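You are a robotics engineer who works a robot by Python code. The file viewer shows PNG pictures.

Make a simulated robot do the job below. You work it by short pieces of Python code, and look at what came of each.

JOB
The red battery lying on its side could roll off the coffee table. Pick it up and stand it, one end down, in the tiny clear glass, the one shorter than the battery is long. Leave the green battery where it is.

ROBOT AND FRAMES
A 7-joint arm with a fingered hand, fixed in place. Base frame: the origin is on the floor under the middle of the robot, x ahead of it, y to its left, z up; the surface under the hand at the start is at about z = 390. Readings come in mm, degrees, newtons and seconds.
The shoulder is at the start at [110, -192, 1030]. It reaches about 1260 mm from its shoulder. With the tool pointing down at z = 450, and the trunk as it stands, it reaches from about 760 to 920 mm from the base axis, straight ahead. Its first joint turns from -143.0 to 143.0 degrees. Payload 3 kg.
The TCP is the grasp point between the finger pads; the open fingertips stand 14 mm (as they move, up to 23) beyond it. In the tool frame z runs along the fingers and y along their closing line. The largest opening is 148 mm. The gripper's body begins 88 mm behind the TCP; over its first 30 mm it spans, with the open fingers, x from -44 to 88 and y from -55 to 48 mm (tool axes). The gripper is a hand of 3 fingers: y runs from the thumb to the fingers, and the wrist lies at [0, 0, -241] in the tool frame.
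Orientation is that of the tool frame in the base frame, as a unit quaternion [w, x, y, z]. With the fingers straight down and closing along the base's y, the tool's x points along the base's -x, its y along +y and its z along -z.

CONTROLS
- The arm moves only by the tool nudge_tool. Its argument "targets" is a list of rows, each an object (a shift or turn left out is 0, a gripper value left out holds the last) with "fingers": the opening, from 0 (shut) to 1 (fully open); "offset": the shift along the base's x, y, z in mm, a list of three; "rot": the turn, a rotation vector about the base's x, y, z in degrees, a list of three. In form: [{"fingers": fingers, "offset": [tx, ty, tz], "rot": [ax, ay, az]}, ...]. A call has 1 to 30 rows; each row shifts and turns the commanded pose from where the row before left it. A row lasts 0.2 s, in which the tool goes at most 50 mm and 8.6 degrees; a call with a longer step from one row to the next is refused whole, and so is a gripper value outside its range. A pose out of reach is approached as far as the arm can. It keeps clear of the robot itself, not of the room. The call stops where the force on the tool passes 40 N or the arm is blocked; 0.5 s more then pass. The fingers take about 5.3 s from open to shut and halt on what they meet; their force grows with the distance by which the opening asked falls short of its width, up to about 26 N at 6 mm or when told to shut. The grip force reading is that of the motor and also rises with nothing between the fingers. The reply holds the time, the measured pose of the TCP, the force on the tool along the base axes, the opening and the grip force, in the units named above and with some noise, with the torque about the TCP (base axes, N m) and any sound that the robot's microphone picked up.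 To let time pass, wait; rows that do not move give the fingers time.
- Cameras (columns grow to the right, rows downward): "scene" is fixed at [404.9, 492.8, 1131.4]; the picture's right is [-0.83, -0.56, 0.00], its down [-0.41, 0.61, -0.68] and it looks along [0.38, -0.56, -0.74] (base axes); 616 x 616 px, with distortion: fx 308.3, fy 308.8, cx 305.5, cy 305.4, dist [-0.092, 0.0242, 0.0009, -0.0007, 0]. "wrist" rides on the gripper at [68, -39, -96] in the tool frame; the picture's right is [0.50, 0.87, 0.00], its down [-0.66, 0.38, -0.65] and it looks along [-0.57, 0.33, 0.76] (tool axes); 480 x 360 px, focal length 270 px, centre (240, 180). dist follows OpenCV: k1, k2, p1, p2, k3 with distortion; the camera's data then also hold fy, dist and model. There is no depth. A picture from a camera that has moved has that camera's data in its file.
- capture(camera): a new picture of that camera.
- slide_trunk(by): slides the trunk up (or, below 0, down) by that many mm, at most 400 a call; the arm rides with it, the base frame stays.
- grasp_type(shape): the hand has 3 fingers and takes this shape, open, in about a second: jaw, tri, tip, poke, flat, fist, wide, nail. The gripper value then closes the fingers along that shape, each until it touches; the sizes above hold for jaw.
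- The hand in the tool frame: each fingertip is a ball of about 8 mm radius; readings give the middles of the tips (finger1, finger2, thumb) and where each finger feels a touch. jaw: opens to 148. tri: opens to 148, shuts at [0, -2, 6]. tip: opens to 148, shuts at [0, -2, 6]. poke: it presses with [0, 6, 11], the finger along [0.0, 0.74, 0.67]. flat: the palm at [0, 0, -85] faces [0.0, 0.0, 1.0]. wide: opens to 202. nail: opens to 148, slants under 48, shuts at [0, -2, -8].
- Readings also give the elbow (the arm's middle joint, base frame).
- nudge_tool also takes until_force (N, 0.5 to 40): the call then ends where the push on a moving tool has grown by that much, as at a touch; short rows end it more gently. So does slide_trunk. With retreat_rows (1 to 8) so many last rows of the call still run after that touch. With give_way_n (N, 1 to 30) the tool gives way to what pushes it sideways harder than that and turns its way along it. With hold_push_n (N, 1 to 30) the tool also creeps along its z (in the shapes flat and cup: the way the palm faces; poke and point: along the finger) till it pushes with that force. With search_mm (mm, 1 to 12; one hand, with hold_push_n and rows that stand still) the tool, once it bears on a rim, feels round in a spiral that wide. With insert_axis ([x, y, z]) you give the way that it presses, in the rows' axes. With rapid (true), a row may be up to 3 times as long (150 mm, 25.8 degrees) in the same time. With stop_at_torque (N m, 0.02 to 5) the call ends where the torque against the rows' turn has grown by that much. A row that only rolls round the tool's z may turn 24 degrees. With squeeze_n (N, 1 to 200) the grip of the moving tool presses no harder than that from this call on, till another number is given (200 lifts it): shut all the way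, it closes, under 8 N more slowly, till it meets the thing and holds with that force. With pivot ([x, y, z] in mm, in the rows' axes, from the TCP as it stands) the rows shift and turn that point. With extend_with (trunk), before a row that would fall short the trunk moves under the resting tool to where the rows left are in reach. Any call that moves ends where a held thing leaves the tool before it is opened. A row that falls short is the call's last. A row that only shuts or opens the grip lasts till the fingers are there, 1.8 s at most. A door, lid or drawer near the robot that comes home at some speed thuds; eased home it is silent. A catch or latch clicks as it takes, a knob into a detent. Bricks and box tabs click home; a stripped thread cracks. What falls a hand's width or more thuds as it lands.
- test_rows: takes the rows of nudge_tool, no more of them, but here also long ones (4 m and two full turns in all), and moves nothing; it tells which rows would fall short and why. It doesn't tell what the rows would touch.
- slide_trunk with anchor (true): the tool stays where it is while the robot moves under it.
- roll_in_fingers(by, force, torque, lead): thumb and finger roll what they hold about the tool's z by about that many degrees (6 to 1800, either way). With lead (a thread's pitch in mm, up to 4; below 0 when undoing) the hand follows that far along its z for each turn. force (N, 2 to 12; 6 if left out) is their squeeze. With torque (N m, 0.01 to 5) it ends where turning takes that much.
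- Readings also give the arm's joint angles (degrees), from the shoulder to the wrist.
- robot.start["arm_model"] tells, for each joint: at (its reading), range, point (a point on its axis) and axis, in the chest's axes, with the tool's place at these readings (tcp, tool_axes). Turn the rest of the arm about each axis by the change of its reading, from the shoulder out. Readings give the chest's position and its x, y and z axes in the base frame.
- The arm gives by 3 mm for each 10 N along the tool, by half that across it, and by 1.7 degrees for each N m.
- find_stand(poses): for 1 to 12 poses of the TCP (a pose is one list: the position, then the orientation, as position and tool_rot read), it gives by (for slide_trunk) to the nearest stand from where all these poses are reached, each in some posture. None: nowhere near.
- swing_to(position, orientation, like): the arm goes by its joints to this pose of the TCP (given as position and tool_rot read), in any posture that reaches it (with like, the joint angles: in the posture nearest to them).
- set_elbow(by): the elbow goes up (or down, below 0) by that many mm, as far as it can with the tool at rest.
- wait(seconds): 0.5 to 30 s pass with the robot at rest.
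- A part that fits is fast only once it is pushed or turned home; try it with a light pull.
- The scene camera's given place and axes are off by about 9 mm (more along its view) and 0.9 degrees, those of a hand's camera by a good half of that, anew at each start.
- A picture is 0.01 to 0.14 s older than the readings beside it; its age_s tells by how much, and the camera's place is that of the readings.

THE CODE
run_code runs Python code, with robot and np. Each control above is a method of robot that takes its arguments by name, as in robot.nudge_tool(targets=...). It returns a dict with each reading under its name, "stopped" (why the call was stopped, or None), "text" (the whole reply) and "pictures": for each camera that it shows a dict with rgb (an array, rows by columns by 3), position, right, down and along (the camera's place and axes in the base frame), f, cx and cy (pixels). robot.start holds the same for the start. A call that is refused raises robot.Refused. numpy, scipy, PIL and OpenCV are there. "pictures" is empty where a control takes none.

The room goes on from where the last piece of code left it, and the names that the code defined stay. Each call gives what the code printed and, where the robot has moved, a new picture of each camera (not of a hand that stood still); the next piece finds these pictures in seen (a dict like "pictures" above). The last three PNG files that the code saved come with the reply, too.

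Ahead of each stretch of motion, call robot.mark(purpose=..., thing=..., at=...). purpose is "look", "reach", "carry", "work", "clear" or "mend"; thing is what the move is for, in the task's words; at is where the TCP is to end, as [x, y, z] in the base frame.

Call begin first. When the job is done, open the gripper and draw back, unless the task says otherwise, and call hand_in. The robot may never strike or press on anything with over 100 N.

Request:
begin()

```text
The code runs in /workdir/runs/start0.
t: 0.0
position: [887.7, -174.3, 736.4]
tool_rot: [0.0, 0.0, 1.0, 0.001]
force: [1.2, 1.5, 0.2]
wrist_torque: [0.03, 0.01, 0.03]
opening: 148.0
grip_force: 0.0
shape: jaw
fingertips: [[70.6, 40.8, 7.0], [-70.6, 40.7, 7.0], [0.1, -82.0, 5.5]]
joint angles: [36.0, 35.0, -23.9, 4.7, 12.6, -39.4, -73.0]
elbow: [639.0, -247.8, 985.0]
trunk travel left (down, up): [-148.0, 742.0]
chest position: [1.8, -1.6, 946.1]
chest axes: [[1.0, 0.0, -0.0023], [0.0, 1.0, 0.0016], [0.0023, -0.0016, 1.0]]
at 0 s; pictures: scene, wrist
```

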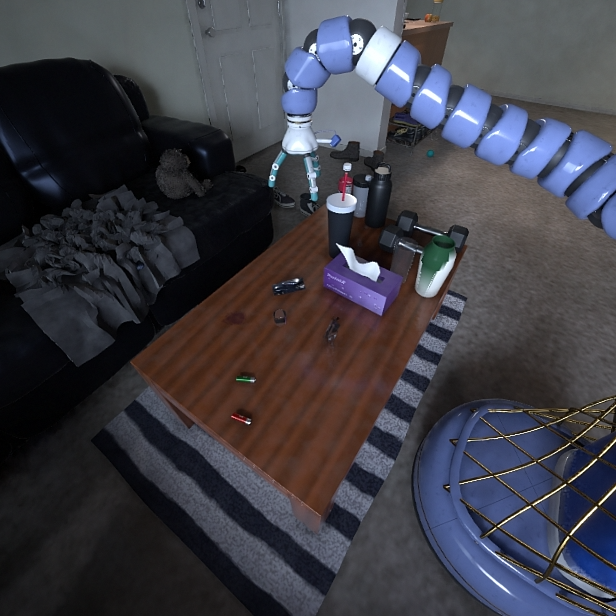

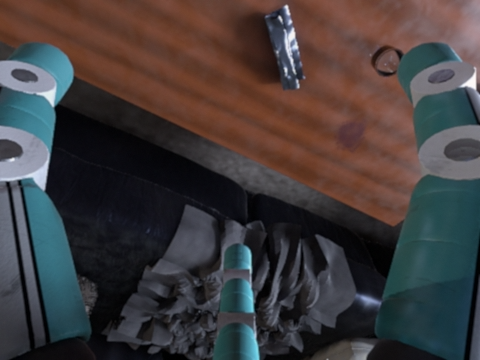

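```python
import cv2, json
from PIL import Image
S=robot.start
print(S.keys())
for k,p in S['pictures'].items():
    print(k,{a:b for a,b in p.items() if a!='rgb'})
print(S['arm_model'])
def crop(p,box,s,name):
    im=Image.fromarray(p['rgb']).crop(box)
    im=im.resize((int(im.width*s),int(im.height*s)),Image.BICUBIC); im.save(name)
sc=S['pictures']['scene']
crop(sc,(200,260,380,440),6,'a.png')
crop(sc,(300,150,480,330),6,'b.png')
crop(S['pictures']['wrist'],(240,0,440,160),5,'c.png')
```

```text
dict_keys(['stopped', 'text', 't', 'position', 'tool_rot', 'force', 'wrist_torque', 'opening', 'grip_force', 'shape', 'fingertips', 'joint angles', 'elbow', 'trunk travel left (down, up)', 'chest position', 'chest axes', 'pictures', 'arm_model'])
scene {'position': array([ 404.9,  492.8, 1131.4]), 'right': array([-0.827 , -0.5622,  0.    ]), 'down': array([-0.4136,  0.6083, -0.6774]), 'along': array([ 0.3808, -0.5602, -0.7356]), 'f': 308.3, 'cx': 305.5, 'cy': 305.4, 'fy': 308.8, 'dist': array([-0.092 ,  0.0242,  0.0009, -0.0007,  0.    ]), 'model': 'radial', 'age_s': 0.065}
wrist {'position': array([ 819.8, -212.9,  830.6]), 'right': array([-0.4999,  0.8661,  0.0012]), 'down': array([0.6559, 0.3778, 0.6536]), 'along': array([ 0.5656,  0.3275, -0.7569]), 'f': 270.4, 'cx': 240.0, 'cy': 180.0, 'age_s': 0.052}
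{'at': [36.04, 35.02, -23.95, 4.69, 12.61, -39.44, -73.04], 'range': [[-141.0, 141.0], [-24.0, 37.0], [-36.0, 36.0], [-17.0, 37.0], [-164.0, 164.0], [-39.0, 39.0], [-172.0, 172.0]], 'point': [[107.6, -190.4, 85.6], [205.4, -261.6, -91.3], [343.2, -321.9, -51.4], [636.8, -246.9, 41.5], [703.6, -226.5, 79.4], [883.8, -171.7, 35.4], [884.1, -171.9, -24.6]], 'axis': [[0.0023, -0.0016, -1.0], [-1.765, -2.4258, -0.0003], [0.4246, -0.3087, -1.9299], [0.7374, -3.8535, 0.7788], [0.8403, 0.2572, 0.4772], [0.8737, -2.87, 0.0087], [0.0038, -0.0019, -1.0]], 'slides': [False, False, False, False, False, False, False], 'tcp': [884.7, -172.2, -205.3], 'tool_axes': [[-1.0, 0.0005, -0.0038], [0.0005, 1.0, -0.0019], [0.0038, -0.0019, -1.0]]}
at 0 s; pictures: a.png, b.png, c.png
```

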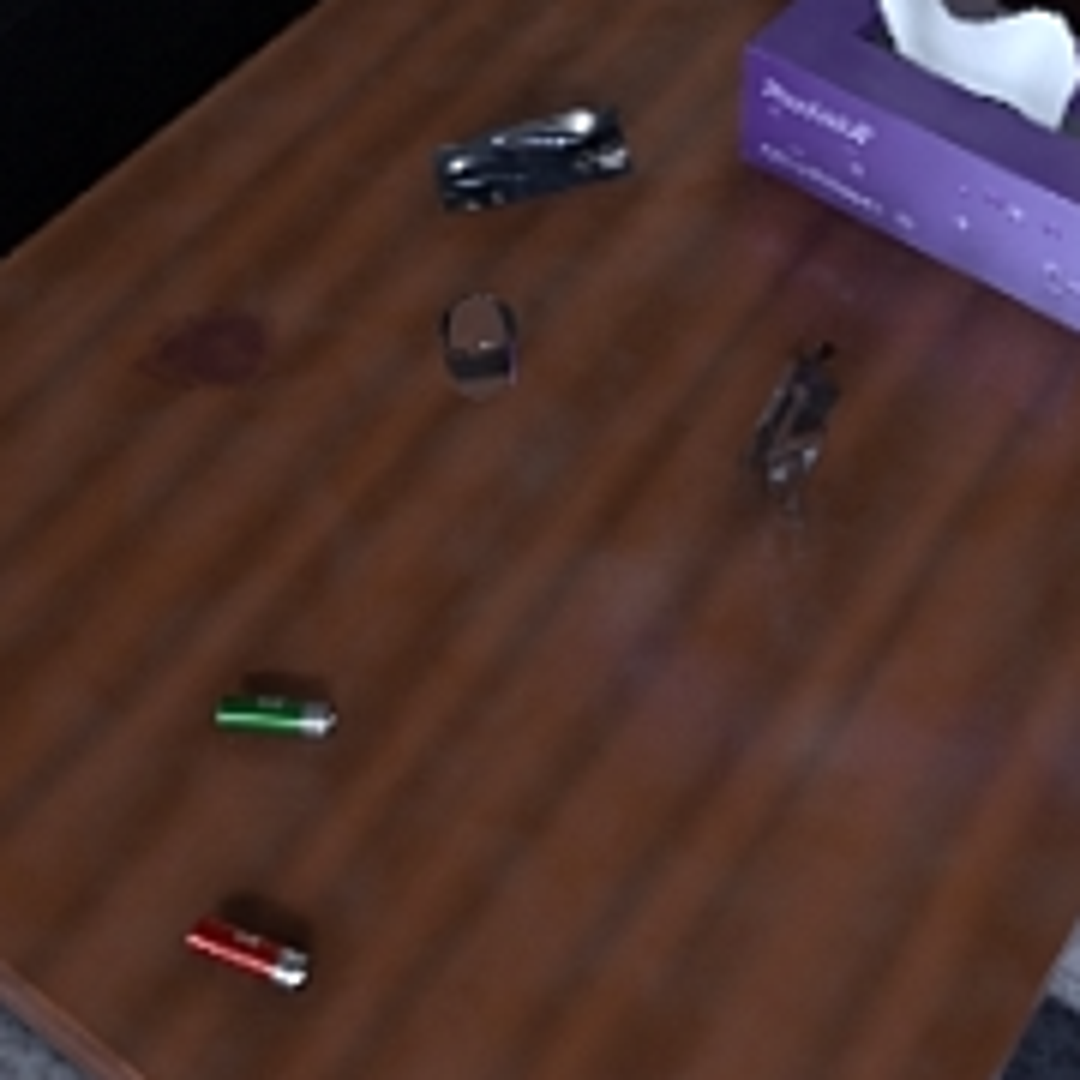

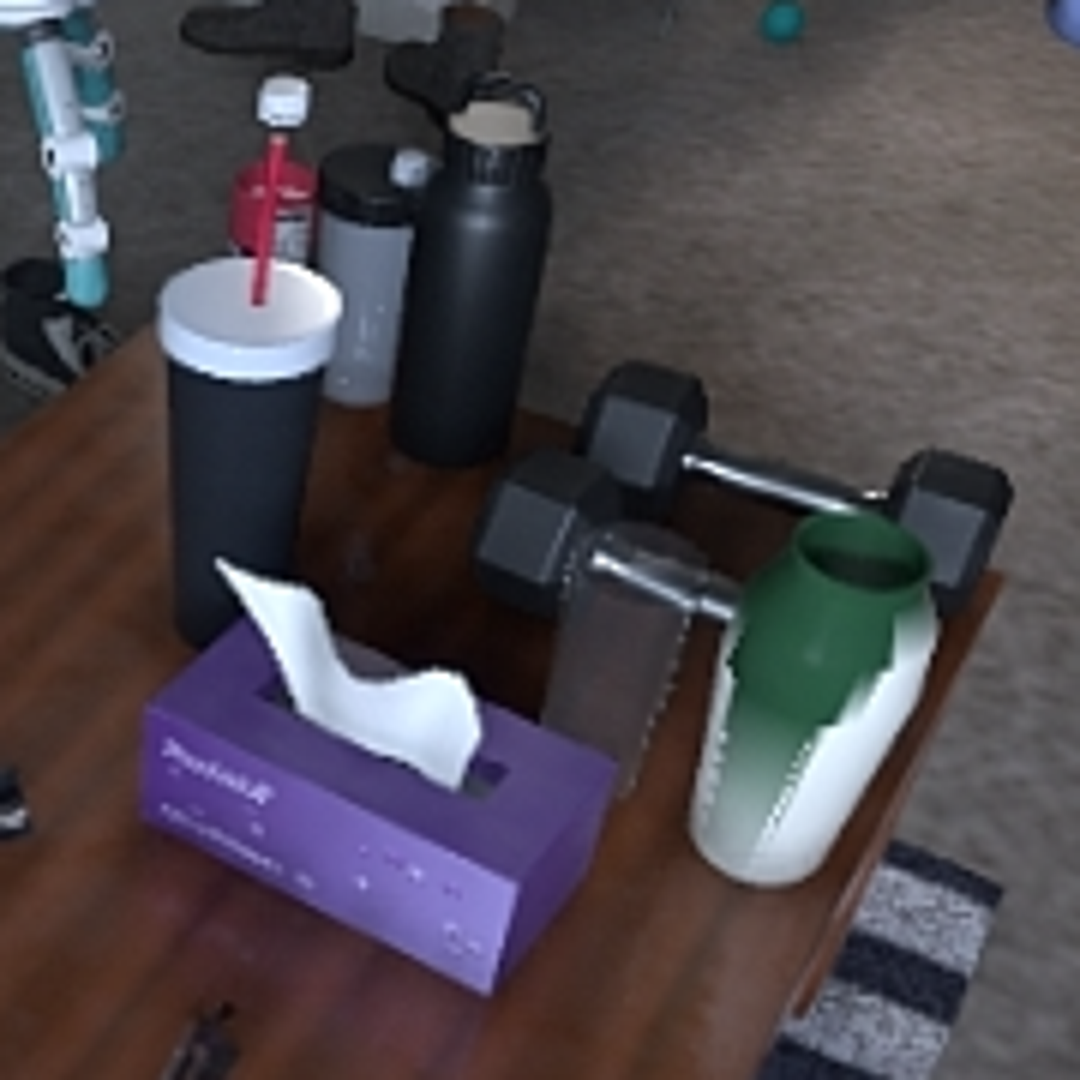

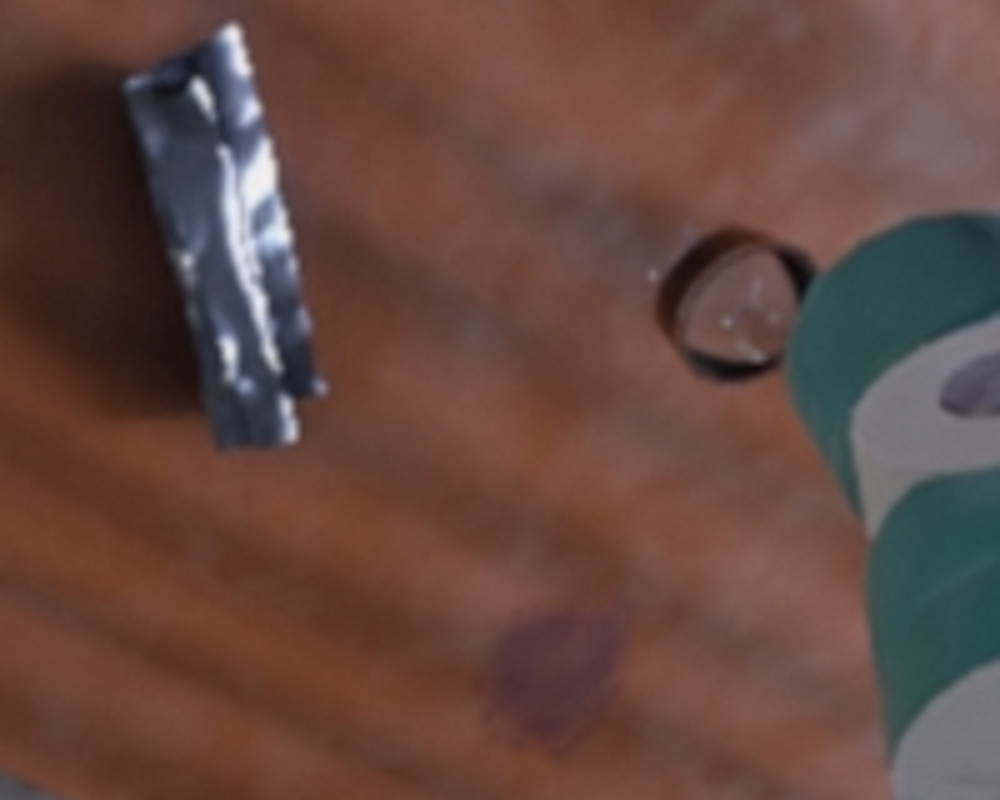

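```python
from scipy.spatial.transform import Rotation as R
def ray(p,u,v):
    if 'dist' in p and p['dist'] is not None:
        K=np.array([[p['f'],0,p['cx']],[0,p.get('fy',p['f']),p['cy']],[0,0,1]])
        x,y=cv2.undistortPoints(np.array([[[u,v]]],float),K,np.array(p['dist'],float))[0,0]
    else: x,y=(u-p['cx'])/p['f'],(v-p['cy'])/p['f']
    d=x*np.array(p['right'])+y*np.array(p['down'])+np.array(p['along'])
    return np.array(p['position'],float),d/np.linalg.norm(d)
def onz(p,u,v,z):
    o,d=ray(p,u,v); return o+d*(z-o[2])/d[2]
def proj(p,X):
    X=np.array(X,float)-p['position']; c=np.array([X@p['right'],X@p['down'],X@p['along']])
    if 'dist' in p:
        K=np.array([[p['f'],0,p['cx']],[0,p.get('fy',p['f']),p['cy']],[0,0,1]])
        return cv2.projectPoints(c[None],np.zeros(3),np.zeros(3),K,np.array(p['dist'],float))[0][0,0]
    return np.array([p['cx']+p['f']*c[0]/c[2],p['cy']+p['f']*c[1]/c[2]])
def tri(rs):
    A=np.zeros((3,3));b=np.zeros(3)
    for o,d in rs:
        M=np.eye(3)-np.outer(d,d);A+=M;b+=M@o
    X=np.linalg.solve(A,b)
    return X,[float(np.linalg.norm(np.cross(X-o,d))) for o,d in rs]
def avg(cam,n=8):
    ps=[robot.capture(camera=cam)['pictures'][cam] for i in range(n)]
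    p=dict(ps[-1]); p['rgb']=np.mean([q['rgb'].astype(float) for q in ps],0).round().astype(np.uint8)
    for k in('position','right','down','along'): p[k]=np.mean([q[k] for q in ps],0)
    return p
np.set_printoptions(precision=2,suppress=True)
sc0=avg('scene'); w0=avg('wrist')
crop(sc0,(260,297,300,337),25,'a.png')
crop(sc0,(221,399,261,439),25,'b.png')
crop(sc0,(307,305,357,355),20,'c.png')
print('red',onz(sc0,231.5,415,397),onz(sc0,250.5,422,397))
print('green',onz(sc0,236,378,397),onz(sc0,255,380,397))
print('glass',onz(sc0,279.5,320,390), tri([ray(sc0,279.5,317),ray(w0,387,60.5)]))
print('stain',tri([ray(sc0,235,318),ray(w0,350.5,134.5)]))
print('thing',onz(sc0,331,340,390))
for c in [(131,361),(322,516),(467,246)]: print(onz(sc0,*c,390))
```

```text
red [729.69 339.88 397.  ] [679.44 326.43 397.  ]
green [790.67 256.7  397.  ] [744.69 232.17 397.  ]
glass [821.18  25.36 390.  ] (array([817.5 ,  34.29, 417.45]), [4.385279872263464, 4.385279872263371])
stain (array([944.77,  99.03, 391.13]), [2.3863802030269183, 2.3863802030265977])
thing [647.76   0.87 390.  ]
[1082.05  389.79  390.  ]
[429.93 395.11 390.  ]
[ 425.31 -720.98  390.  ]
at 0 s; pictures: a.png, b.png, c.png
```

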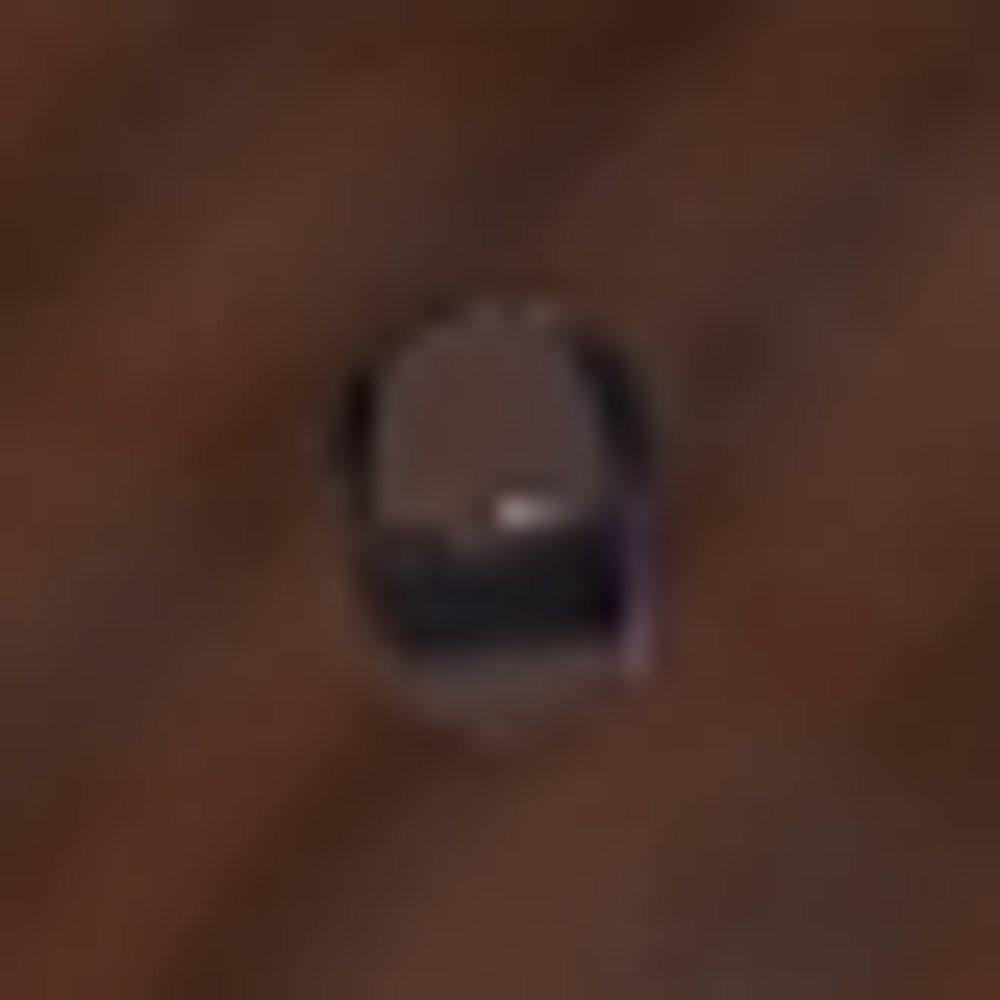

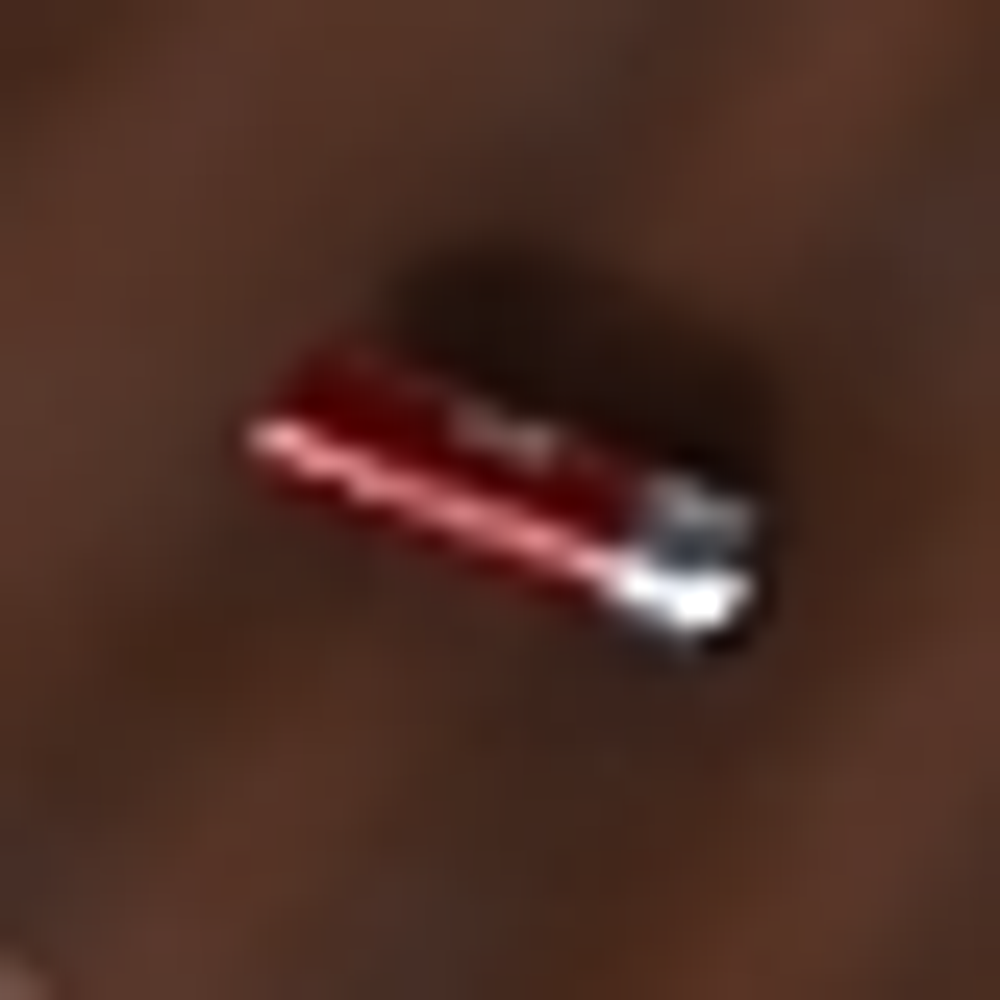

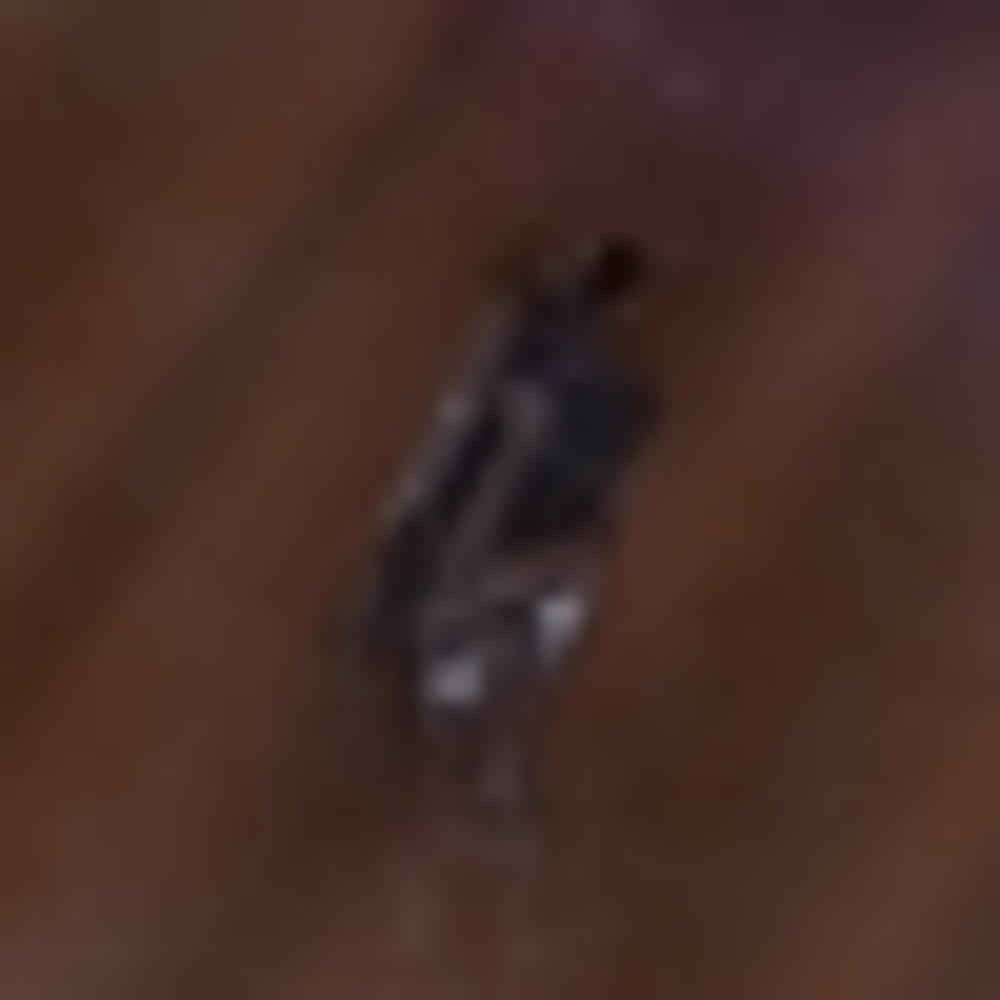

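```python
def q2R(q): return R.from_quat([q[1],q[2],q[3],q[0]])
def R2q(r):
    q=r.as_quat(); return [q[3],q[0],q[1],q[2]]
ez=np.array([0,0,1.])
uT=np.array([np.cos(np.pi/6),np.sin(np.pi/6),0]); zT=ez.copy(); wT=np.cross(zT,uT)
def ori(z,u):
    B=np.c_[u,np.cross(z,u),z]; T=np.c_[uT,wT,zT]
    return R.from_matrix(B@T.T)
def hdir(az): return np.array([np.cos(np.radians(az)),np.sin(np.radians(az)),0])
def Rpick(az,th):
    a=hdir(az);t=np.radians(th)
    return ori(np.cos(t)*a-np.sin(t)*ez,np.sin(t)*a+np.cos(t)*ez)
def Rplace(az,th):
    a=hdir(az);t=np.radians(th)
    return ori(np.sin(t)*a-np.cos(t)*ez,-np.cos(t)*a-np.sin(t)*ez)
P0=np.array(S['position']);R0=q2R(S['tool_rot'])
def row(Pa,Ra,Pb,Rb,f=None):
    d={'offset':[float(x) for x in Pb-Pa],'rot':[float(x) for x in (Rb*Ra.inv()).as_rotvec(degrees=True)]}
    if f is not None: d['fingers']=float(f)
    return d
for th in (25,30,35,40):
    Rp=Rpick(15,th); Pp=np.array([685,328,408.])
    Pa=Pp+[0,0,70]
    print(th,(Rp*R0.inv()).as_rotvec(degrees=True))
    print(robot.test_rows(targets=[row(P0,R0,Pa,Rp),row(Pa,Rp,Pp,Rp)])['text'])
    for az in (-30,0,30,60,90):
        print('  ',az,robot.find_stand(poses=[list(Pp)+R2q(Rp),[815,28,440]+R2q(Rplace(az,th))])['text'])
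crop(sc0,(250,95,360,215),9,'a.png')
```

```text
25 [  80.04  -10.43 -117.16]
would fall short: row 1, 2 (row 1: joint 3, 6 at its end (1 is at the shoulder); short by 474.0 mm and 112.0 degrees; another posture of the arm reaches the last pose; with extend_with the robot looks for a place from which the rows are in reach)
fingertips at the last pose, as now bent (base frame): [[723.0, 339.0, 480.0], [692.0, 257.0, 368.0], [655.0, 394.0, 368.0]]
   -30 by: 0.0
   0 by: 0.0
   30 by: 0.0
   60 by: 0.0
   90 by: 0.0
30 [  74.17   -9.65 -119.8 ]
would fall short: row 1, 2 (row 1: joint 3, 6 at its end (1 is at the shoulder); short by 471.0 mm and 111.0 degrees; another posture of the arm reaches the last pose; with extend_with the robot looks for a place from which the rows are in reach)
fingertips at the last pose, as now bent (base frame): [[729.0, 340.0, 476.0], [688.0, 256.0, 369.0], [651.0, 393.0, 369.0]]
   -30 by: 0.0
   0 by: 0.0
   30 by: 0.0
   60 by: 0.0
   90 by: 0.0
35 [  68.22   -8.87 -122.23]
would fall short: row 1, 2 (row 1: joint 3, 6 at its end (1 is at the shoulder); short by 470.0 mm and 109.0 degrees; another posture of the arm reaches the last pose; with extend_with the robot looks for a place from which the rows are in reach)
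fingertips at the last pose, as now bent (base frame): [[735.0, 342.0, 471.0], [685.0, 255.0, 371.0], [648.0, 392.0, 371.0]]
   -30 by: 0.0
   0 by: 0.0
   30 by: 0.0
   60 by: 0.0
   90 by: 0.0
40 [  62.22   -8.07 -124.44]
would fall short: row 1, 2 (row 1: joint 3, 6 at its end (1 is at the shoulder); short by 469.0 mm and 109.0 degrees; another posture of the arm reaches the last pose; with extend_with the robot looks for a place from which the rows are in reach)
fingertips at the last pose, as now bent (base frame): [[740.0, 343.0, 467.0], [682.0, 254.0, 372.0], [645.0, 392.0, 373.0]]
   -30 by: 0.0
   0 by: 0.0
   30 by: 0.0
   60 by: 0.0
   90 by: 0.0
at 0 s; pictures: scene, wrist, a.png
```

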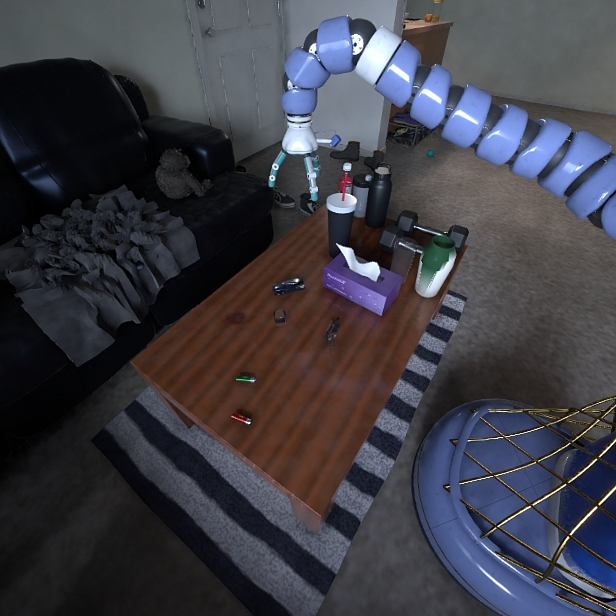

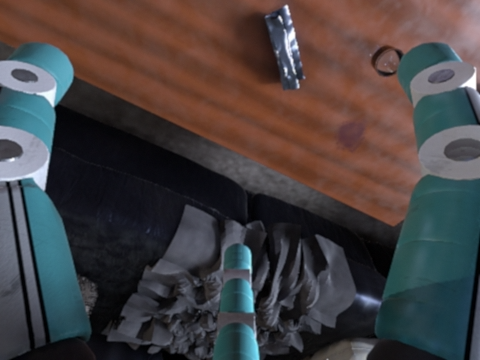

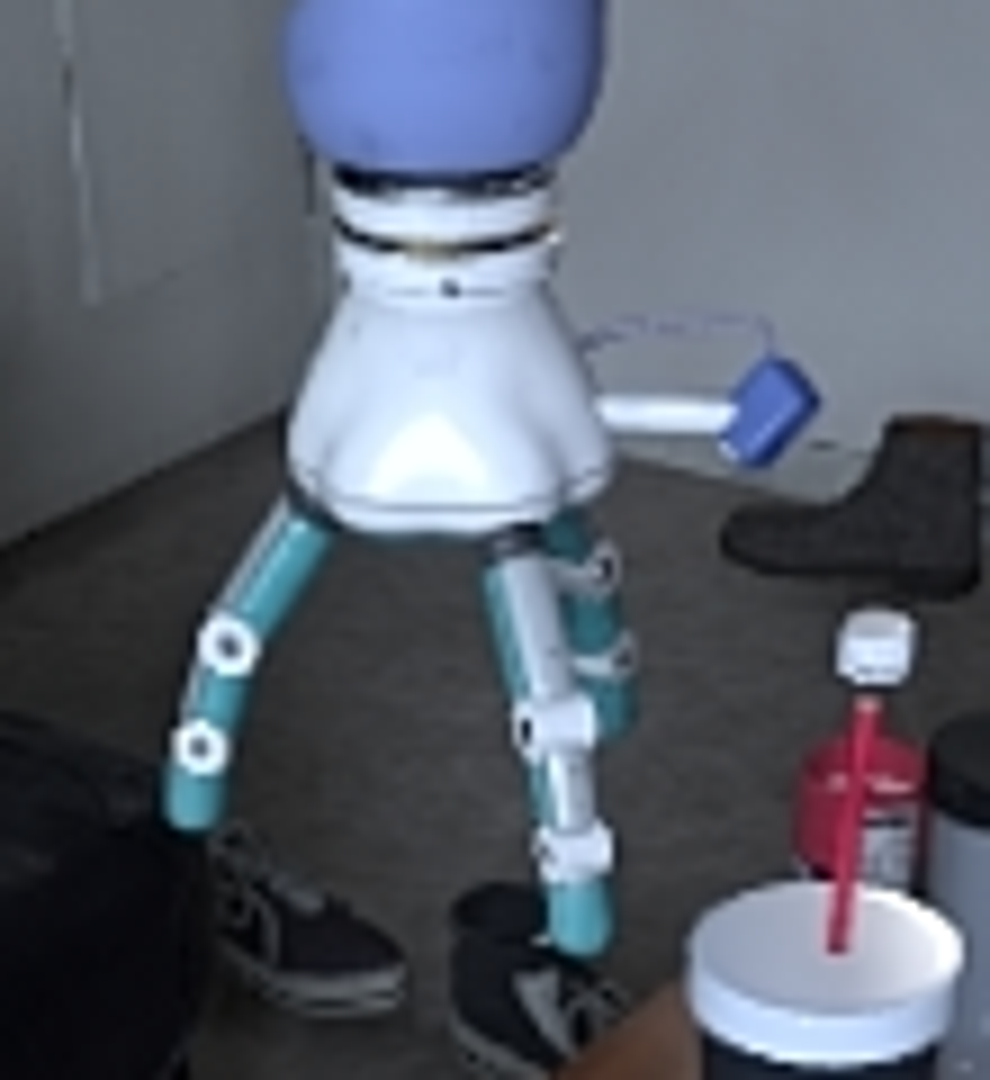

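```python
AM=S['arm_model']; q0=np.array(AM['at']); rng=np.array(AM['range'])
CP=np.array(S['chest position']); CA=np.array(S['chest axes']).T
def fk(q,dz=0):
    Rm=np.eye(3);t=np.zeros(3);pts=[]
    for i in range(7):
        p=np.array(AM['point'][i]);ax=np.array(AM['axis'][i])
        pts.append(Rm@p+t)
        Ri=R.from_rotvec(ax*np.radians(q[i]-q0[i])).as_matrix()
        t=t+Rm@(p-Ri@p);Rm=Rm@Ri
    P=Rm@np.array(AM['tcp'])+t; Rt=Rm@np.array(AM['tool_axes']).T
    f=lambda x:CA@x+CP+[0,0,dz]
    return f(P),R.from_matrix(CA@Rt),np.array([f(x) for x in pts])
def ik(q,P,Rr,dz=0,n=30):
    q=q.copy()
    for it in range(n):
        p,r,_=fk(q,dz); e=np.r_[P-p,300*(Rr*r.inv()).as_rotvec()]
        if np.linalg.norm(e)<.3:break
        J=np.zeros((6,7))
        for i in range(7):
            d=q.copy();d[i]+=.01;p2,r2,_=fk(d,dz);J[:,i]=np.r_[p2-p,300*(r2*r.inv()).as_rotvec()]/.01
        dq=J.T@np.linalg.solve(J@J.T+.5*np.eye(6),e)
        bad=((q>=rng[:,1])&(dq>0))|((q<=rng[:,0])&(dq<0)); J[:,bad]=0
        dq=J.T@np.linalg.solve(J@J.T+.5*np.eye(6),e)
        q=np.clip(q+dq,rng[:,0],rng[:,1])
    return q,np.linalg.norm(e)
def Rgen(az,tilt,roll):  # tilt from straight down toward az; roll 0: finger1 on the upper/far side
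    return Rpick(az,90-tilt)*R.from_rotvec([0,0,roll],degrees=True)
print((Rgen(15,0,0).inv()*R0).as_rotvec(degrees=True))
def path1(s,Pa):
    return P0+(Pa-P0)*np.array([s,s,s**1.5]),Rgen(15,60*(1-(1-s)**1.5),-135*(1-s))
Pa=np.array([670,324,480.])
ps=[(P0,R0)]+[path1(s,Pa) for s in np.linspace(0,1,23)[1:]]+[(np.array([685,328,408.]),Rgen(15,60,0))]
rows=[row(*ps[i],*ps[i+1]) for i in range(len(ps)-1)]
t=robot.test_rows(targets=rows);print(t)
q=q0.copy()
camT=np.array([68,-39,-96.]);
w=S['pictures']['wrist']; camR=np.c_[R0.inv().apply(w['right']),R0.inv().apply(w['down']),R0.inv().apply(w['along'])]; camT=R0.inv().apply(w['position']-P0); print(camT,camR)
def vcam(P,Rr):
    M=Rr.as_matrix()@camR
    return dict(position=P+Rr.apply(camT),right=M[:,0],down=M[:,1],along=M[:,2],f=270.4,cx=240,cy=180)
for P,Rr in ps:
    q,e=ik(q,P,Rr); pts=fk(q)[2]; print(P.round(),q.round(),round(e),pts[3].round(),pts[5].round(),proj(vcam(P,Rr),[818,30,410]).round(),proj(vcam(P,Rr),[704,333,397]).round())
```

```text
[  -0.06    0.13 -135.  ]
{'stopped': None, 'text': 'would fall short: row 3, 4, 5, 6, 7, 8, 9, 10, 11, 12, 13, 14, 15, 16, 17, 18, 19, 20, 21, 22, 23 (row 3: joint 3, 6 at its end (1 is at the shoulder); short by 12.0 mm and 3.0 degrees; another posture of the arm reaches the last pose; with extend_with the robot looks for a place from which the rows are in reach)\nfingertips at the last pose, as now bent (base frame): [[729.0, 341.0, 476.0], [688.0, 256.0, 369.0], [651.0, 393.0, 369.0]]', 'would fall short': 'row 3, 4, 5, 6, 7, 8, 9, 10, 11, 12, 13, 14, 15, 16, 17, 18, 19, 20, 21, 22, 23 (row 3: joint 3, 6 at its end (1 is at the shoulder); short by 12.0 mm and 3.0 degrees; another posture of the arm reaches the last pose; with extend_with the robot looks for a place from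 which the rows are in reach)', 'fingertips at the last pose, as now bent (base frame)': [[729.0, 341.0, 476.0], [688.0, 256.0, 369.0], [651.0, 393.0, 369.0]], 'pictures': {}}
[ 67.9  -38.41 -94.28] [[ 0.5  -0.66 -0.57]
 [ 0.87  0.38  0.33]
 [ 0.   -0.65  0.76]]
[ 888. -174.  736.] [ 35.  35. -23.   4.  13. -39. -74.] 0 [ 640. -247.  990.] [ 888. -175.  977.] [384.  54.] [565.  86.]
[ 878. -152.  734.] [ 39.  37. -26.   2.  17. -36. -65.] 0 [ 619. -237. 1013.] [ 861. -156.  974.] [384.  20.] [604.  32.]
[ 868. -129.  729.] [ 45.  37. -31.   4.  19. -35. -54.] 0 [ 601. -242.  996.] [ 836. -138.  968.] [377. -16.] [646. -35.]
[ 858. -106.  723.] [ 50.  37. -36.   5.  19. -34. -43.] 0 [ 584. -241.  981.] [ 810. -119.  959.] [362. -51.] [ 690. -119.]
[848. -84. 717.] [ 49.  37. -36.   5.  19. -33. -35.] 16 [ 583. -227.  980.] [ 806. -100.  951.] [338. -82.] [ 734. -225.]
[838. -61. 709.] [ 46.  37. -36.   4.  18. -32. -28.] 33 [ 584. -210.  980.] [803. -79. 941.] [ 306. -105.] [ 776. -360.]
[828. -38. 700.] [ 44.  37. -36.   3.  17. -30. -21.] 49 [ 584. -190.  980.] [799. -57. 928.] [ 267. -118.] [ 810. -530.]
[818. -16. 690.] [ 41.  37. -36.   2.  16. -29. -13.] 64 [ 583. -167.  980.] [793. -34. 911.] [ 223. -118.] [ 825. -735.]
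[809.   7. 680.] [ 38.  37. -36.   1.  14. -26.  -5.] 76 [ 581. -141.  980.] [784.  -9. 890.] [ 181. -103.] [ 803. -967.]
[799.  30. 669.] [ 34.  37. -36.  -1.  12. -23.   3.] 85 [ 577. -110.  980.] [770.  16. 863.] [143. -74.] [  726. -1190.]
[789.  52. 658.] [ 29.  37. -36.  -4.   7. -18.  15.] 90 [566. -63. 980.] [742.  41. 822.] [114. -36.] [  583. -1342.]
[779.  75. 646.] [-35.  37.  20. -17.  24.  -0. -55.] 36 [ 595.  -61. 1030.] [648.  45. 801.] [96.  8.] [  393. -1355.]
[769.  98. 633.] [-40.  37.  21. -17.  17.   1. -39.] 24 [ 582.  -32. 1028.] [624.  64. 792.] [88. 54.] [  205. -1217.]
[759. 120. 620.] [-45.  37.  23. -17.  11.   2. -27.] 10 [ 567.  -10. 1023.] [600.  80. 783.] [90. 98.] [  64. -985.]
[749. 143. 606.] [-52.  37.  27. -16.   8.   3. -19.] 0 [ 545.    7. 1011.] [580.  97. 771.] [101. 138.] [ -16. -733.]
[739. 165. 592.] [-60.  36.  30. -15.   5.   3.  -9.] 0 [520.  37. 990.] [563. 118. 749.] [118. 173.] [ -46. -507.]
[729. 188. 577.] [-65.  35.  31. -14.   3.   3.   3.] 0 [499.  70. 971.] [547. 140. 727.] [140. 204.] [ -43. -323.]
[719. 211. 562.] [-69.  34.  30. -13.   3.   4.  14.] 0 [486. 103. 953.] [533. 161. 706.] [166. 229.] [ -21. -182.]
[710. 233. 547.] [-70.  32.  29. -13.   5.   5.  24.] 0 [476. 133. 933.] [518. 182. 683.] [194. 250.] [ 11. -74.]
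[700. 256. 531.] [-72.  31.  28. -13.   8.   6.  32.] 0 [466. 160. 913.] [505. 204. 662.] [226. 266.] [49.  6.]
[690. 279. 514.] [-73.  30.  27. -12.  12.   6.  38.] 0 [454. 184. 892.] [492. 226. 640.] [260. 278.] [89. 65.]
[680. 301. 497.] [-74.  29.  26. -12.  17.   6.  44.] 0 [443. 204. 871.] [480. 248. 620.] [296. 287.] [131. 109.]
[670. 324. 480.] [-75.  28.  24. -11.  22.   7.  49.] 0 [431. 221. 851.] [469. 270. 600.] [337. 292.] [174. 140.]
[685. 328. 408.] [-75.  24.  23.  -8.  29.   5.  51.] 0 [423. 228. 775.] [484. 274. 528.] [392. 320.] [239. 147.]
at 0 s; pictures: scene, wrist
```

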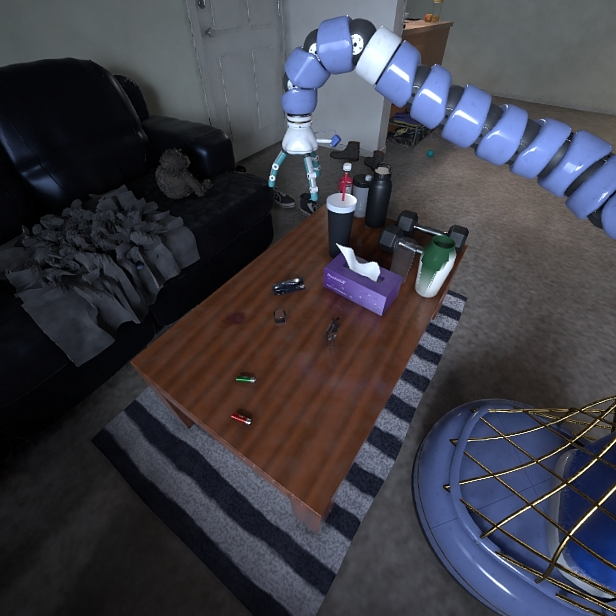

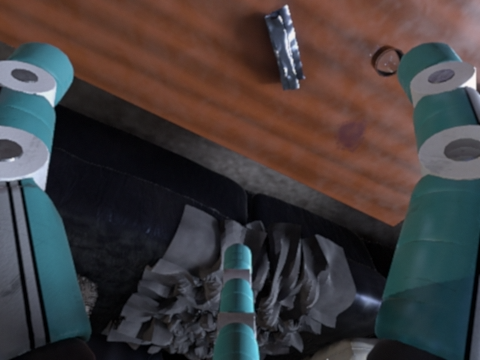

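```python
from scipy.optimize import least_squares
def ikpref(P,Rr,qp,wts=None,dz=0):
    wts=np.array([.3,1,2,2,.5,1,.1]) if wts is None else wts
    def f(q):
        p,r,_=fk(q,dz); return np.r_[P-p,300*(Rr*r.inv()).as_rotvec(),.02*wts*(q-qp)]
    s=least_squares(f,np.clip(qp,rng[:,0]+.1,rng[:,1]-.1),bounds=(rng[:,0],rng[:,1])); return s.x,np.linalg.norm(s.fun[:6])
Pa=np.array([670,324,480.]);Ra=Rgen(15,60,0)
for qp in ([-40,25,0,-12,45,10,40],[-10,25,-24,-10,60,15,20],[-10,25,-24,-10,-90,-15,150],[-75,28,24,-11,22,7,49],[-40,0,0,20,0,-10,100],[0,10,-24,15,-20,-20,100]):
    qa,e=ikpref(Pa,Ra,np.array(qp,float)); print('goal',qa.round(),round(e,1),fk(qa)[2][3].round())
    ps=[(P0,R0)]+[fk(q0+(qa-q0)*s)[:2] for s in np.linspace(0,1,25)[1:]]+[(np.array([685,328,408.]),Ra)]
    rows=[row(*ps[i],*ps[i+1]) for i in range(len(ps)-1)]
    print(robot.test_rows(targets=rows)['would fall short'])
    for P,Rr in ps[3:-1:3]: print('   ',P.round(),Rr.apply(ez),proj(vcam(P,Rr),[818,30,410]).round(),proj(vcam(P,Rr),[704,333,397]).round())
for az in(-30,0,20,45,70):
    for qp in ([-17,25,0,-5,0,-15,-100],[-50,25,24,-5,0,-15,-100]):
        qa,e=ikpref(np.array([815,28,440.]),Rplace(az,30),np.array(qp,float)); print(az,qa.round(),round(e,1),fk(qa)[2][3].round())
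```

```text
goal [-41.  28.  -0. -16.  36.  14.  45.] 0.0 [529. 222. 847.]
Traceback (most recent call last):
  File "code5", line 13, in <module>
    print(robot.test_rows(targets=rows)['would fall short'])
          ~~~~~~~~~~~~~~~~~~~~~~~~~~~~~^^^^^^^^^^^^^^^^^^^^
KeyError: 'would fall short'
at 0 s; pictures: scene, wrist
```

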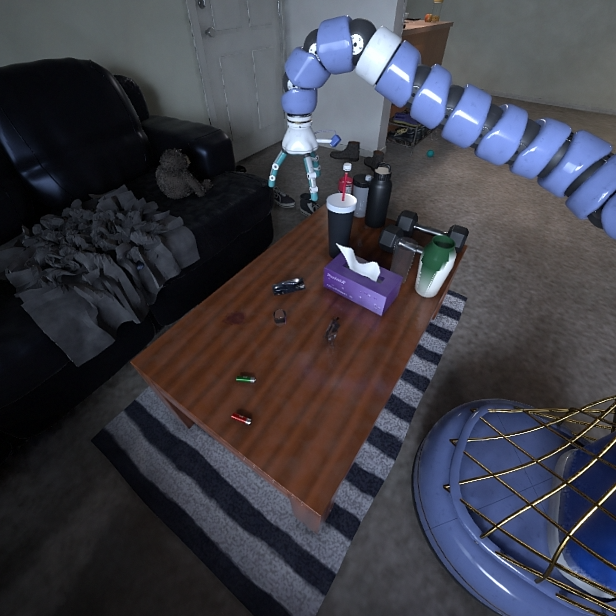

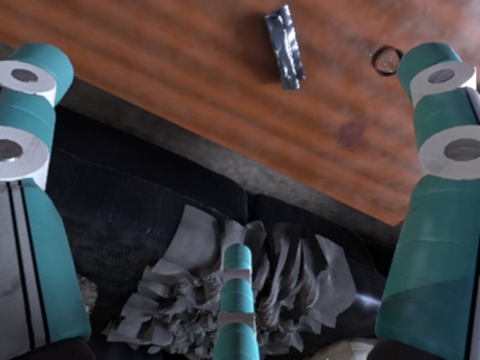

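```python
def mk(ps,fs=None): return [row(*ps[i],*ps[i+1],None if fs is None else fs[i]) for i in range(len(ps)-1)]
def tst(ps): return robot.test_rows(targets=mk(ps))['text'].split('\n')[0]
print(tst(ps))
for P,Rr in ps[3:-1:3]: print('   ',P.round(),Rr.apply(ez),proj(vcam(P,Rr),[818,30,410]).round(),proj(vcam(P,Rr),[704,333,397]).round())
for az in(-30,0,20,45,70):
    for qp in ([-17,25,0,-5,0,-15,-100],[-50,25,24,-5,0,-15,-100]):
        qa,e=ikpref(np.array([815,28,440.]),Rplace(az,30),np.array(qp,float)); print(az,qa.round(),round(e,1),fk(qa)[2][3].round())
def bez(s,*c):
    c=[np.array(x,float) for x in c]
    while len(c)>1: c=[(1-s)*c[i]+s*c[i+1] for i in range(len(c)-1)]
    return c[0]
for C,pw in (([860,60,540],1.6),([840,60,520],2),([880,60,560],1.6),([820,60,520],2)):
    ps=[(P0,R0)]+[(bez(s,P0,C,Pa),Rgen(15,60*s**pw,-135*(1-s))) for s in np.linspace(0,1,23)[1:]]+[(np.array([685,328,408.]),Ra)]
    print(C,pw,tst(ps))
    for P,Rr in ps[6:-1:2]: print('   ',P.round(),proj(vcam(P,Rr),[818,30,410]).round(),proj(vcam(P,Rr),[704,333,397]).round(),proj(vcam(P,Rr),[648,0,400]).round())
```

```text
every row is in reach
    [920. -63. 686.] [ 0.12  0.16 -0.98] [ 330. -103.] [ 636. -129.]
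    [930.  47. 639.] [ 0.22  0.31 -0.93] [ 107. -246.] [ 652. -545.]
    [920. 147. 597.] [ 0.31  0.41 -0.86] [-230. -112.] [  353. -1245.]
    [893. 228. 559.] [ 0.41  0.46 -0.79] [-242.  239.] [ -358. -1168.]
    [851. 286. 524.] [ 0.51  0.46 -0.72] [-34. 411.] [-344. -262.]
    [798. 320. 496.] [ 0.63  0.41 -0.66] [154. 427.] [-81. 105.]
    [737. 331. 480.] [ 0.73  0.32 -0.6 ] [277. 372.] [ 94. 172.]
    [670. 324. 480.] [ 0.84  0.22 -0.5 ] [337. 292.] [174. 140.]
-30 [-38.  29.   6. -11. -46. -11. -28.] 0.0 [590. 136. 872.]
-30 [-59.  27.  25.  -3. -16. -16. -70.] 0.0 [531. 116. 832.]
0 [-36.  30.  11. -12. -27.  -5. -82.] 0.0 [616.  70. 891.]
0 [ -49.   29.   25.   -8.    5.   -9. -125.] 0.0 [578.  27. 879.]
20 [  -5.   30.   -7.  -14.    4.   -2. -124.] 0.0 [674. -31. 905.]
20 [  -4.   30.   -7.  -14.   10.   -2. -131.] 0.0 [677. -43. 904.]
45 [  21.   29.  -21.  -11.   31.   -7. -172.] 0.0 [ 672. -154.  881.]
45 [  21.   29.  -21.  -11.   31.   -7. -172.] 0.0 [ 672. -154.  881.]
70 [  42.   24.  -33.   -1.    7.  -20. -172.] 0.0 [ 618. -220.  804.]
70 [  42.   24.  -33.   -1.    7.  -20. -172.] 0.0 [ 618. -220.  804.]
[860, 60, 540] 1.6 would fall short: row 7, 8, 9, 10, 11, 12, 13, 14, 15, 16, 17, 18, 19, 20, 21, 22, 23 (row 7: joint 3, 6 at its end (1 is at the shoulder); short by 17.0 mm and 4.0 degrees; another posture of the arm reaches the last pose; with extend_with the robot looks for a place from which the rows are in reach)
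    [861. -44. 639.] [304. -54.] [ 863. -414.] [ 256. -531.]
    [846.   0. 612.] [235. -41.] [ 961. -839.] [  16. -532.]
    [829.  45. 586.] [172.  13.] [  908. -1392.] [-171. -331.]
    [809.  90. 563.] [140.  90.] [  531. -1557.] [-210.  -58.]
    [787. 136. 542.] [143. 165.] [  136. -1024.] [-144.  156.]
    [762. 182. 523.] [173. 224.] [  12. -456.] [-41. 291.]
    [734. 229. 506.] [220. 264.] [  37. -122.] [ 68. 370.]
    [703. 276. 492.] [276. 285.] [103.  52.] [176. 414.]
    [670. 324. 480.] [337. 292.] [174. 140.] [283. 434.]
[840, 60, 520] 2 would fall short: row 7, 8, 9, 10, 11, 12, 13, 14, 15, 16, 17, 18, 19, 20, 21, 22, 23 (row 7: joint 3, 6 at its end (1 is at the shoulder); short by 4.0 mm and 1.0 degrees; another posture of the arm reaches the last pose; with extend_with the robot looks for a place from which the rows are in reach)
    [853. -44. 631.] [308. -26.] [ 831. -346.] [ 265. -428.]
    [837.   0. 602.] [248.  -9.] [ 905. -671.] [  73. -403.]
    [819.  45. 576.] [194.  39.] [  853. -1055.] [ -80. -242.]
    [799.  90. 553.] [165. 106.] [  567. -1183.] [-128.  -28.]
    [777. 136. 532.] [165. 172.] [ 232. -848.] [-91. 153.]
    [754. 182. 515.] [190. 226.] [  81. -414.] [-12. 279.]
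    [728. 229. 500.] [231. 263.] [  71. -119.] [ 81. 359.]
    [700. 276. 489.] [281. 284.] [115.  48.] [180. 407.]
    [670. 324. 480.] [337. 292.] [174. 140.] [283. 434.]
[880, 60, 560] 1.6 every row is in reach
    [868. -44. 647.] [303. -67.] [ 863. -437.] [ 253. -558.]
    [855.   0. 621.] [230. -57.] [ 959. -889.] [   4. -572.]
    [839.  45. 596.] [163.  -3.] [  893. -1494.] [-195. -368.]
    [819.  90. 573.] [129.  78.] [  485. -1679.] [-235.  -83.]
    [796. 136. 551.] [132. 158.] [   80. -1087.] [-165.  144.]
    [769. 182. 531.] [164. 221.] [ -25. -475.] [-56. 287.]
    [740. 229. 512.] [213. 263.] [  17. -124.] [ 59. 370.]
    [707. 276. 495.] [272. 286.] [95. 53.] [171. 414.]
    [670. 324. 480.] [337. 292.] [174. 140.] [283. 434.]
[820, 60, 520] 2 would fall short: row 7, 8, 9, 10, 11, 12, 13, 14, 15, 16, 17, 18, 19, 20, 21, 22, 23 (row 7: joint 3, 6 at its end (1 is at the shoulder); short by 27.0 mm and 6.0 degrees; another posture of the arm reaches the last pose; with extend_with the robot looks for a place from which the rows are in reach)
    [845. -44. 631.] [307. -16.] [ 813. -319.] [ 265. -394.]
    [828.   0. 602.] [251.   2.] [ 872. -606.] [  87. -362.]
    [809.  45. 576.] [201.  49.] [ 815. -926.] [ -54. -210.]
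    [789.  90. 553.] [174. 112.] [  560. -1026.] [-101.  -13.]
    [768. 136. 532.] [174. 174.] [ 259. -755.] [-70. 156.]
    [746. 182. 515.] [197. 225.] [ 108. -384.] [  1. 276.]
    [722. 229. 500.] [235. 261.] [  86. -114.] [ 88. 354.]
    [697. 276. 489.] [283. 282.] [121.  48.] [182. 404.]
    [670. 324. 480.] [337. 292.] [174. 140.] [283. 434.]
at 0 s; pictures: scene, wrist
```

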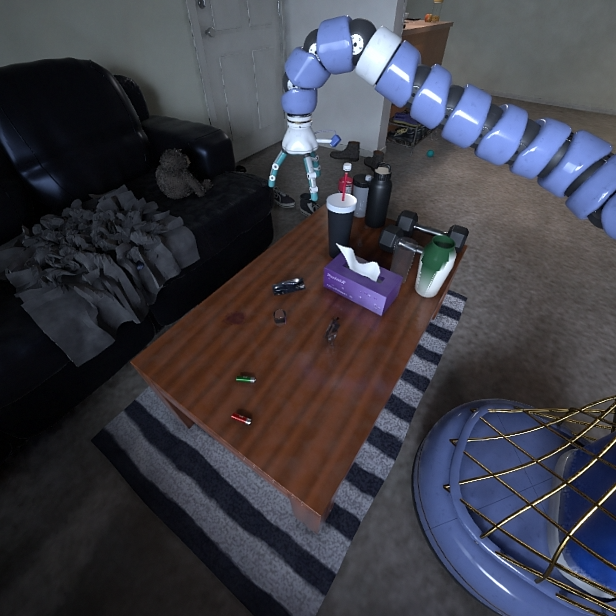

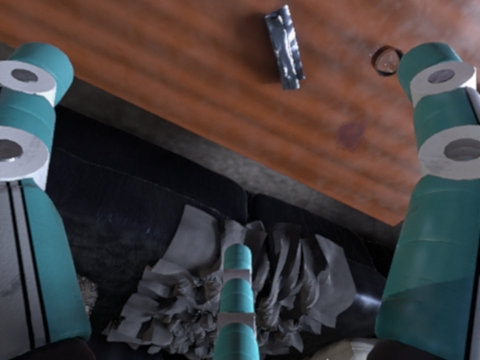

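```python
C=[880,60,560];pw=1.6
PS=[(P0,R0)]+[(bez(s,P0,C,Pa),Rgen(15,60*s**pw,-135*(1-s))) for s in np.linspace(0,1,23)[1:]]
rows=mk(PS,[max(.28,1-.04*(i+1)) for i in range(22)])
print(max(np.linalg.norm(r['rot']) for r in rows),max(np.linalg.norm(r['offset']) for r in rows))
robot.mark(purpose='reach',thing='red battery',at=[685,328,408])
r=robot.nudge_tool(targets=rows[:12]);print(r['text'])
cmd=PS[12]; print(cmd[0],R2q(cmd[1]))
def snap(n=6):
    rs=[robot.capture(camera='wrist') for i in range(n)]
    ps=[x['pictures']['wrist'] for x in rs]
    p=dict(ps[-1]); p['rgb']=np.mean([q['rgb'].astype(float) for q in ps],0).round().astype(np.uint8)
    for k in('position','right','down','along'): p[k]=np.mean([q[k] for q in ps],0)
    p['r']={k:v for k,v in rs[-1].items() if k!='pictures'}
    return p
w1=snap(); print(w1['r']); w1['mv']=r
crop(w1,(0,0,480,360),2.2,'a.png'); crop(w1,(80,30,180,130),10,'b.png')
```

```text
7.493974129146397 31.266053040926142
t: 3.7
position: [859.1, -8.3, 627.7]
tool_rot: [0.074, 0.393, 0.915, 0.058]
force: [-0.5, -0.7, 0.3]
wrist_torque: [0.01, 0.0, 0.02]
opening: 101.2
grip_force: 0.1
shape: jaw
fingertips: [[49.2, 29.1, 6.2], [-49.2, 28.9, 5.4], [0.5, -59.4, 6.2]]
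joint angles: [33.0, 23.0, -36.1, 12.3, -27.7, -39.5, -23.7]
elbow: [573.3, -105.3, 822.4]
out of reach, approached as far as the arm can: row 8 (row 8: joint 3, 6 at its end (1 is at the shoulder); short by 13.0 mm and 3.0 degrees)
joints allow a turn about the tool's z of: [190.0, -150.0]
trunk travel left (down, up): [-148.0, 742.0]
chest position: [1.5, -1.1, 945.8]
chest axes: [[1.0, 0.0001, -0.002], [-0.0001, 1.0, 0.001], [0.002, -0.001, 1.0]]
[819.11  90.14 572.64] [np.float64(0.12191469205273328), np.float64(0.5875071390032318), np.float64(0.7848176569761465), np.float64(0.15502714207646434)]
{'stopped': None, 'text': 'taken', 'taken': ''}
at 4 s; pictures: scene, wrist, a.png, b.png
```

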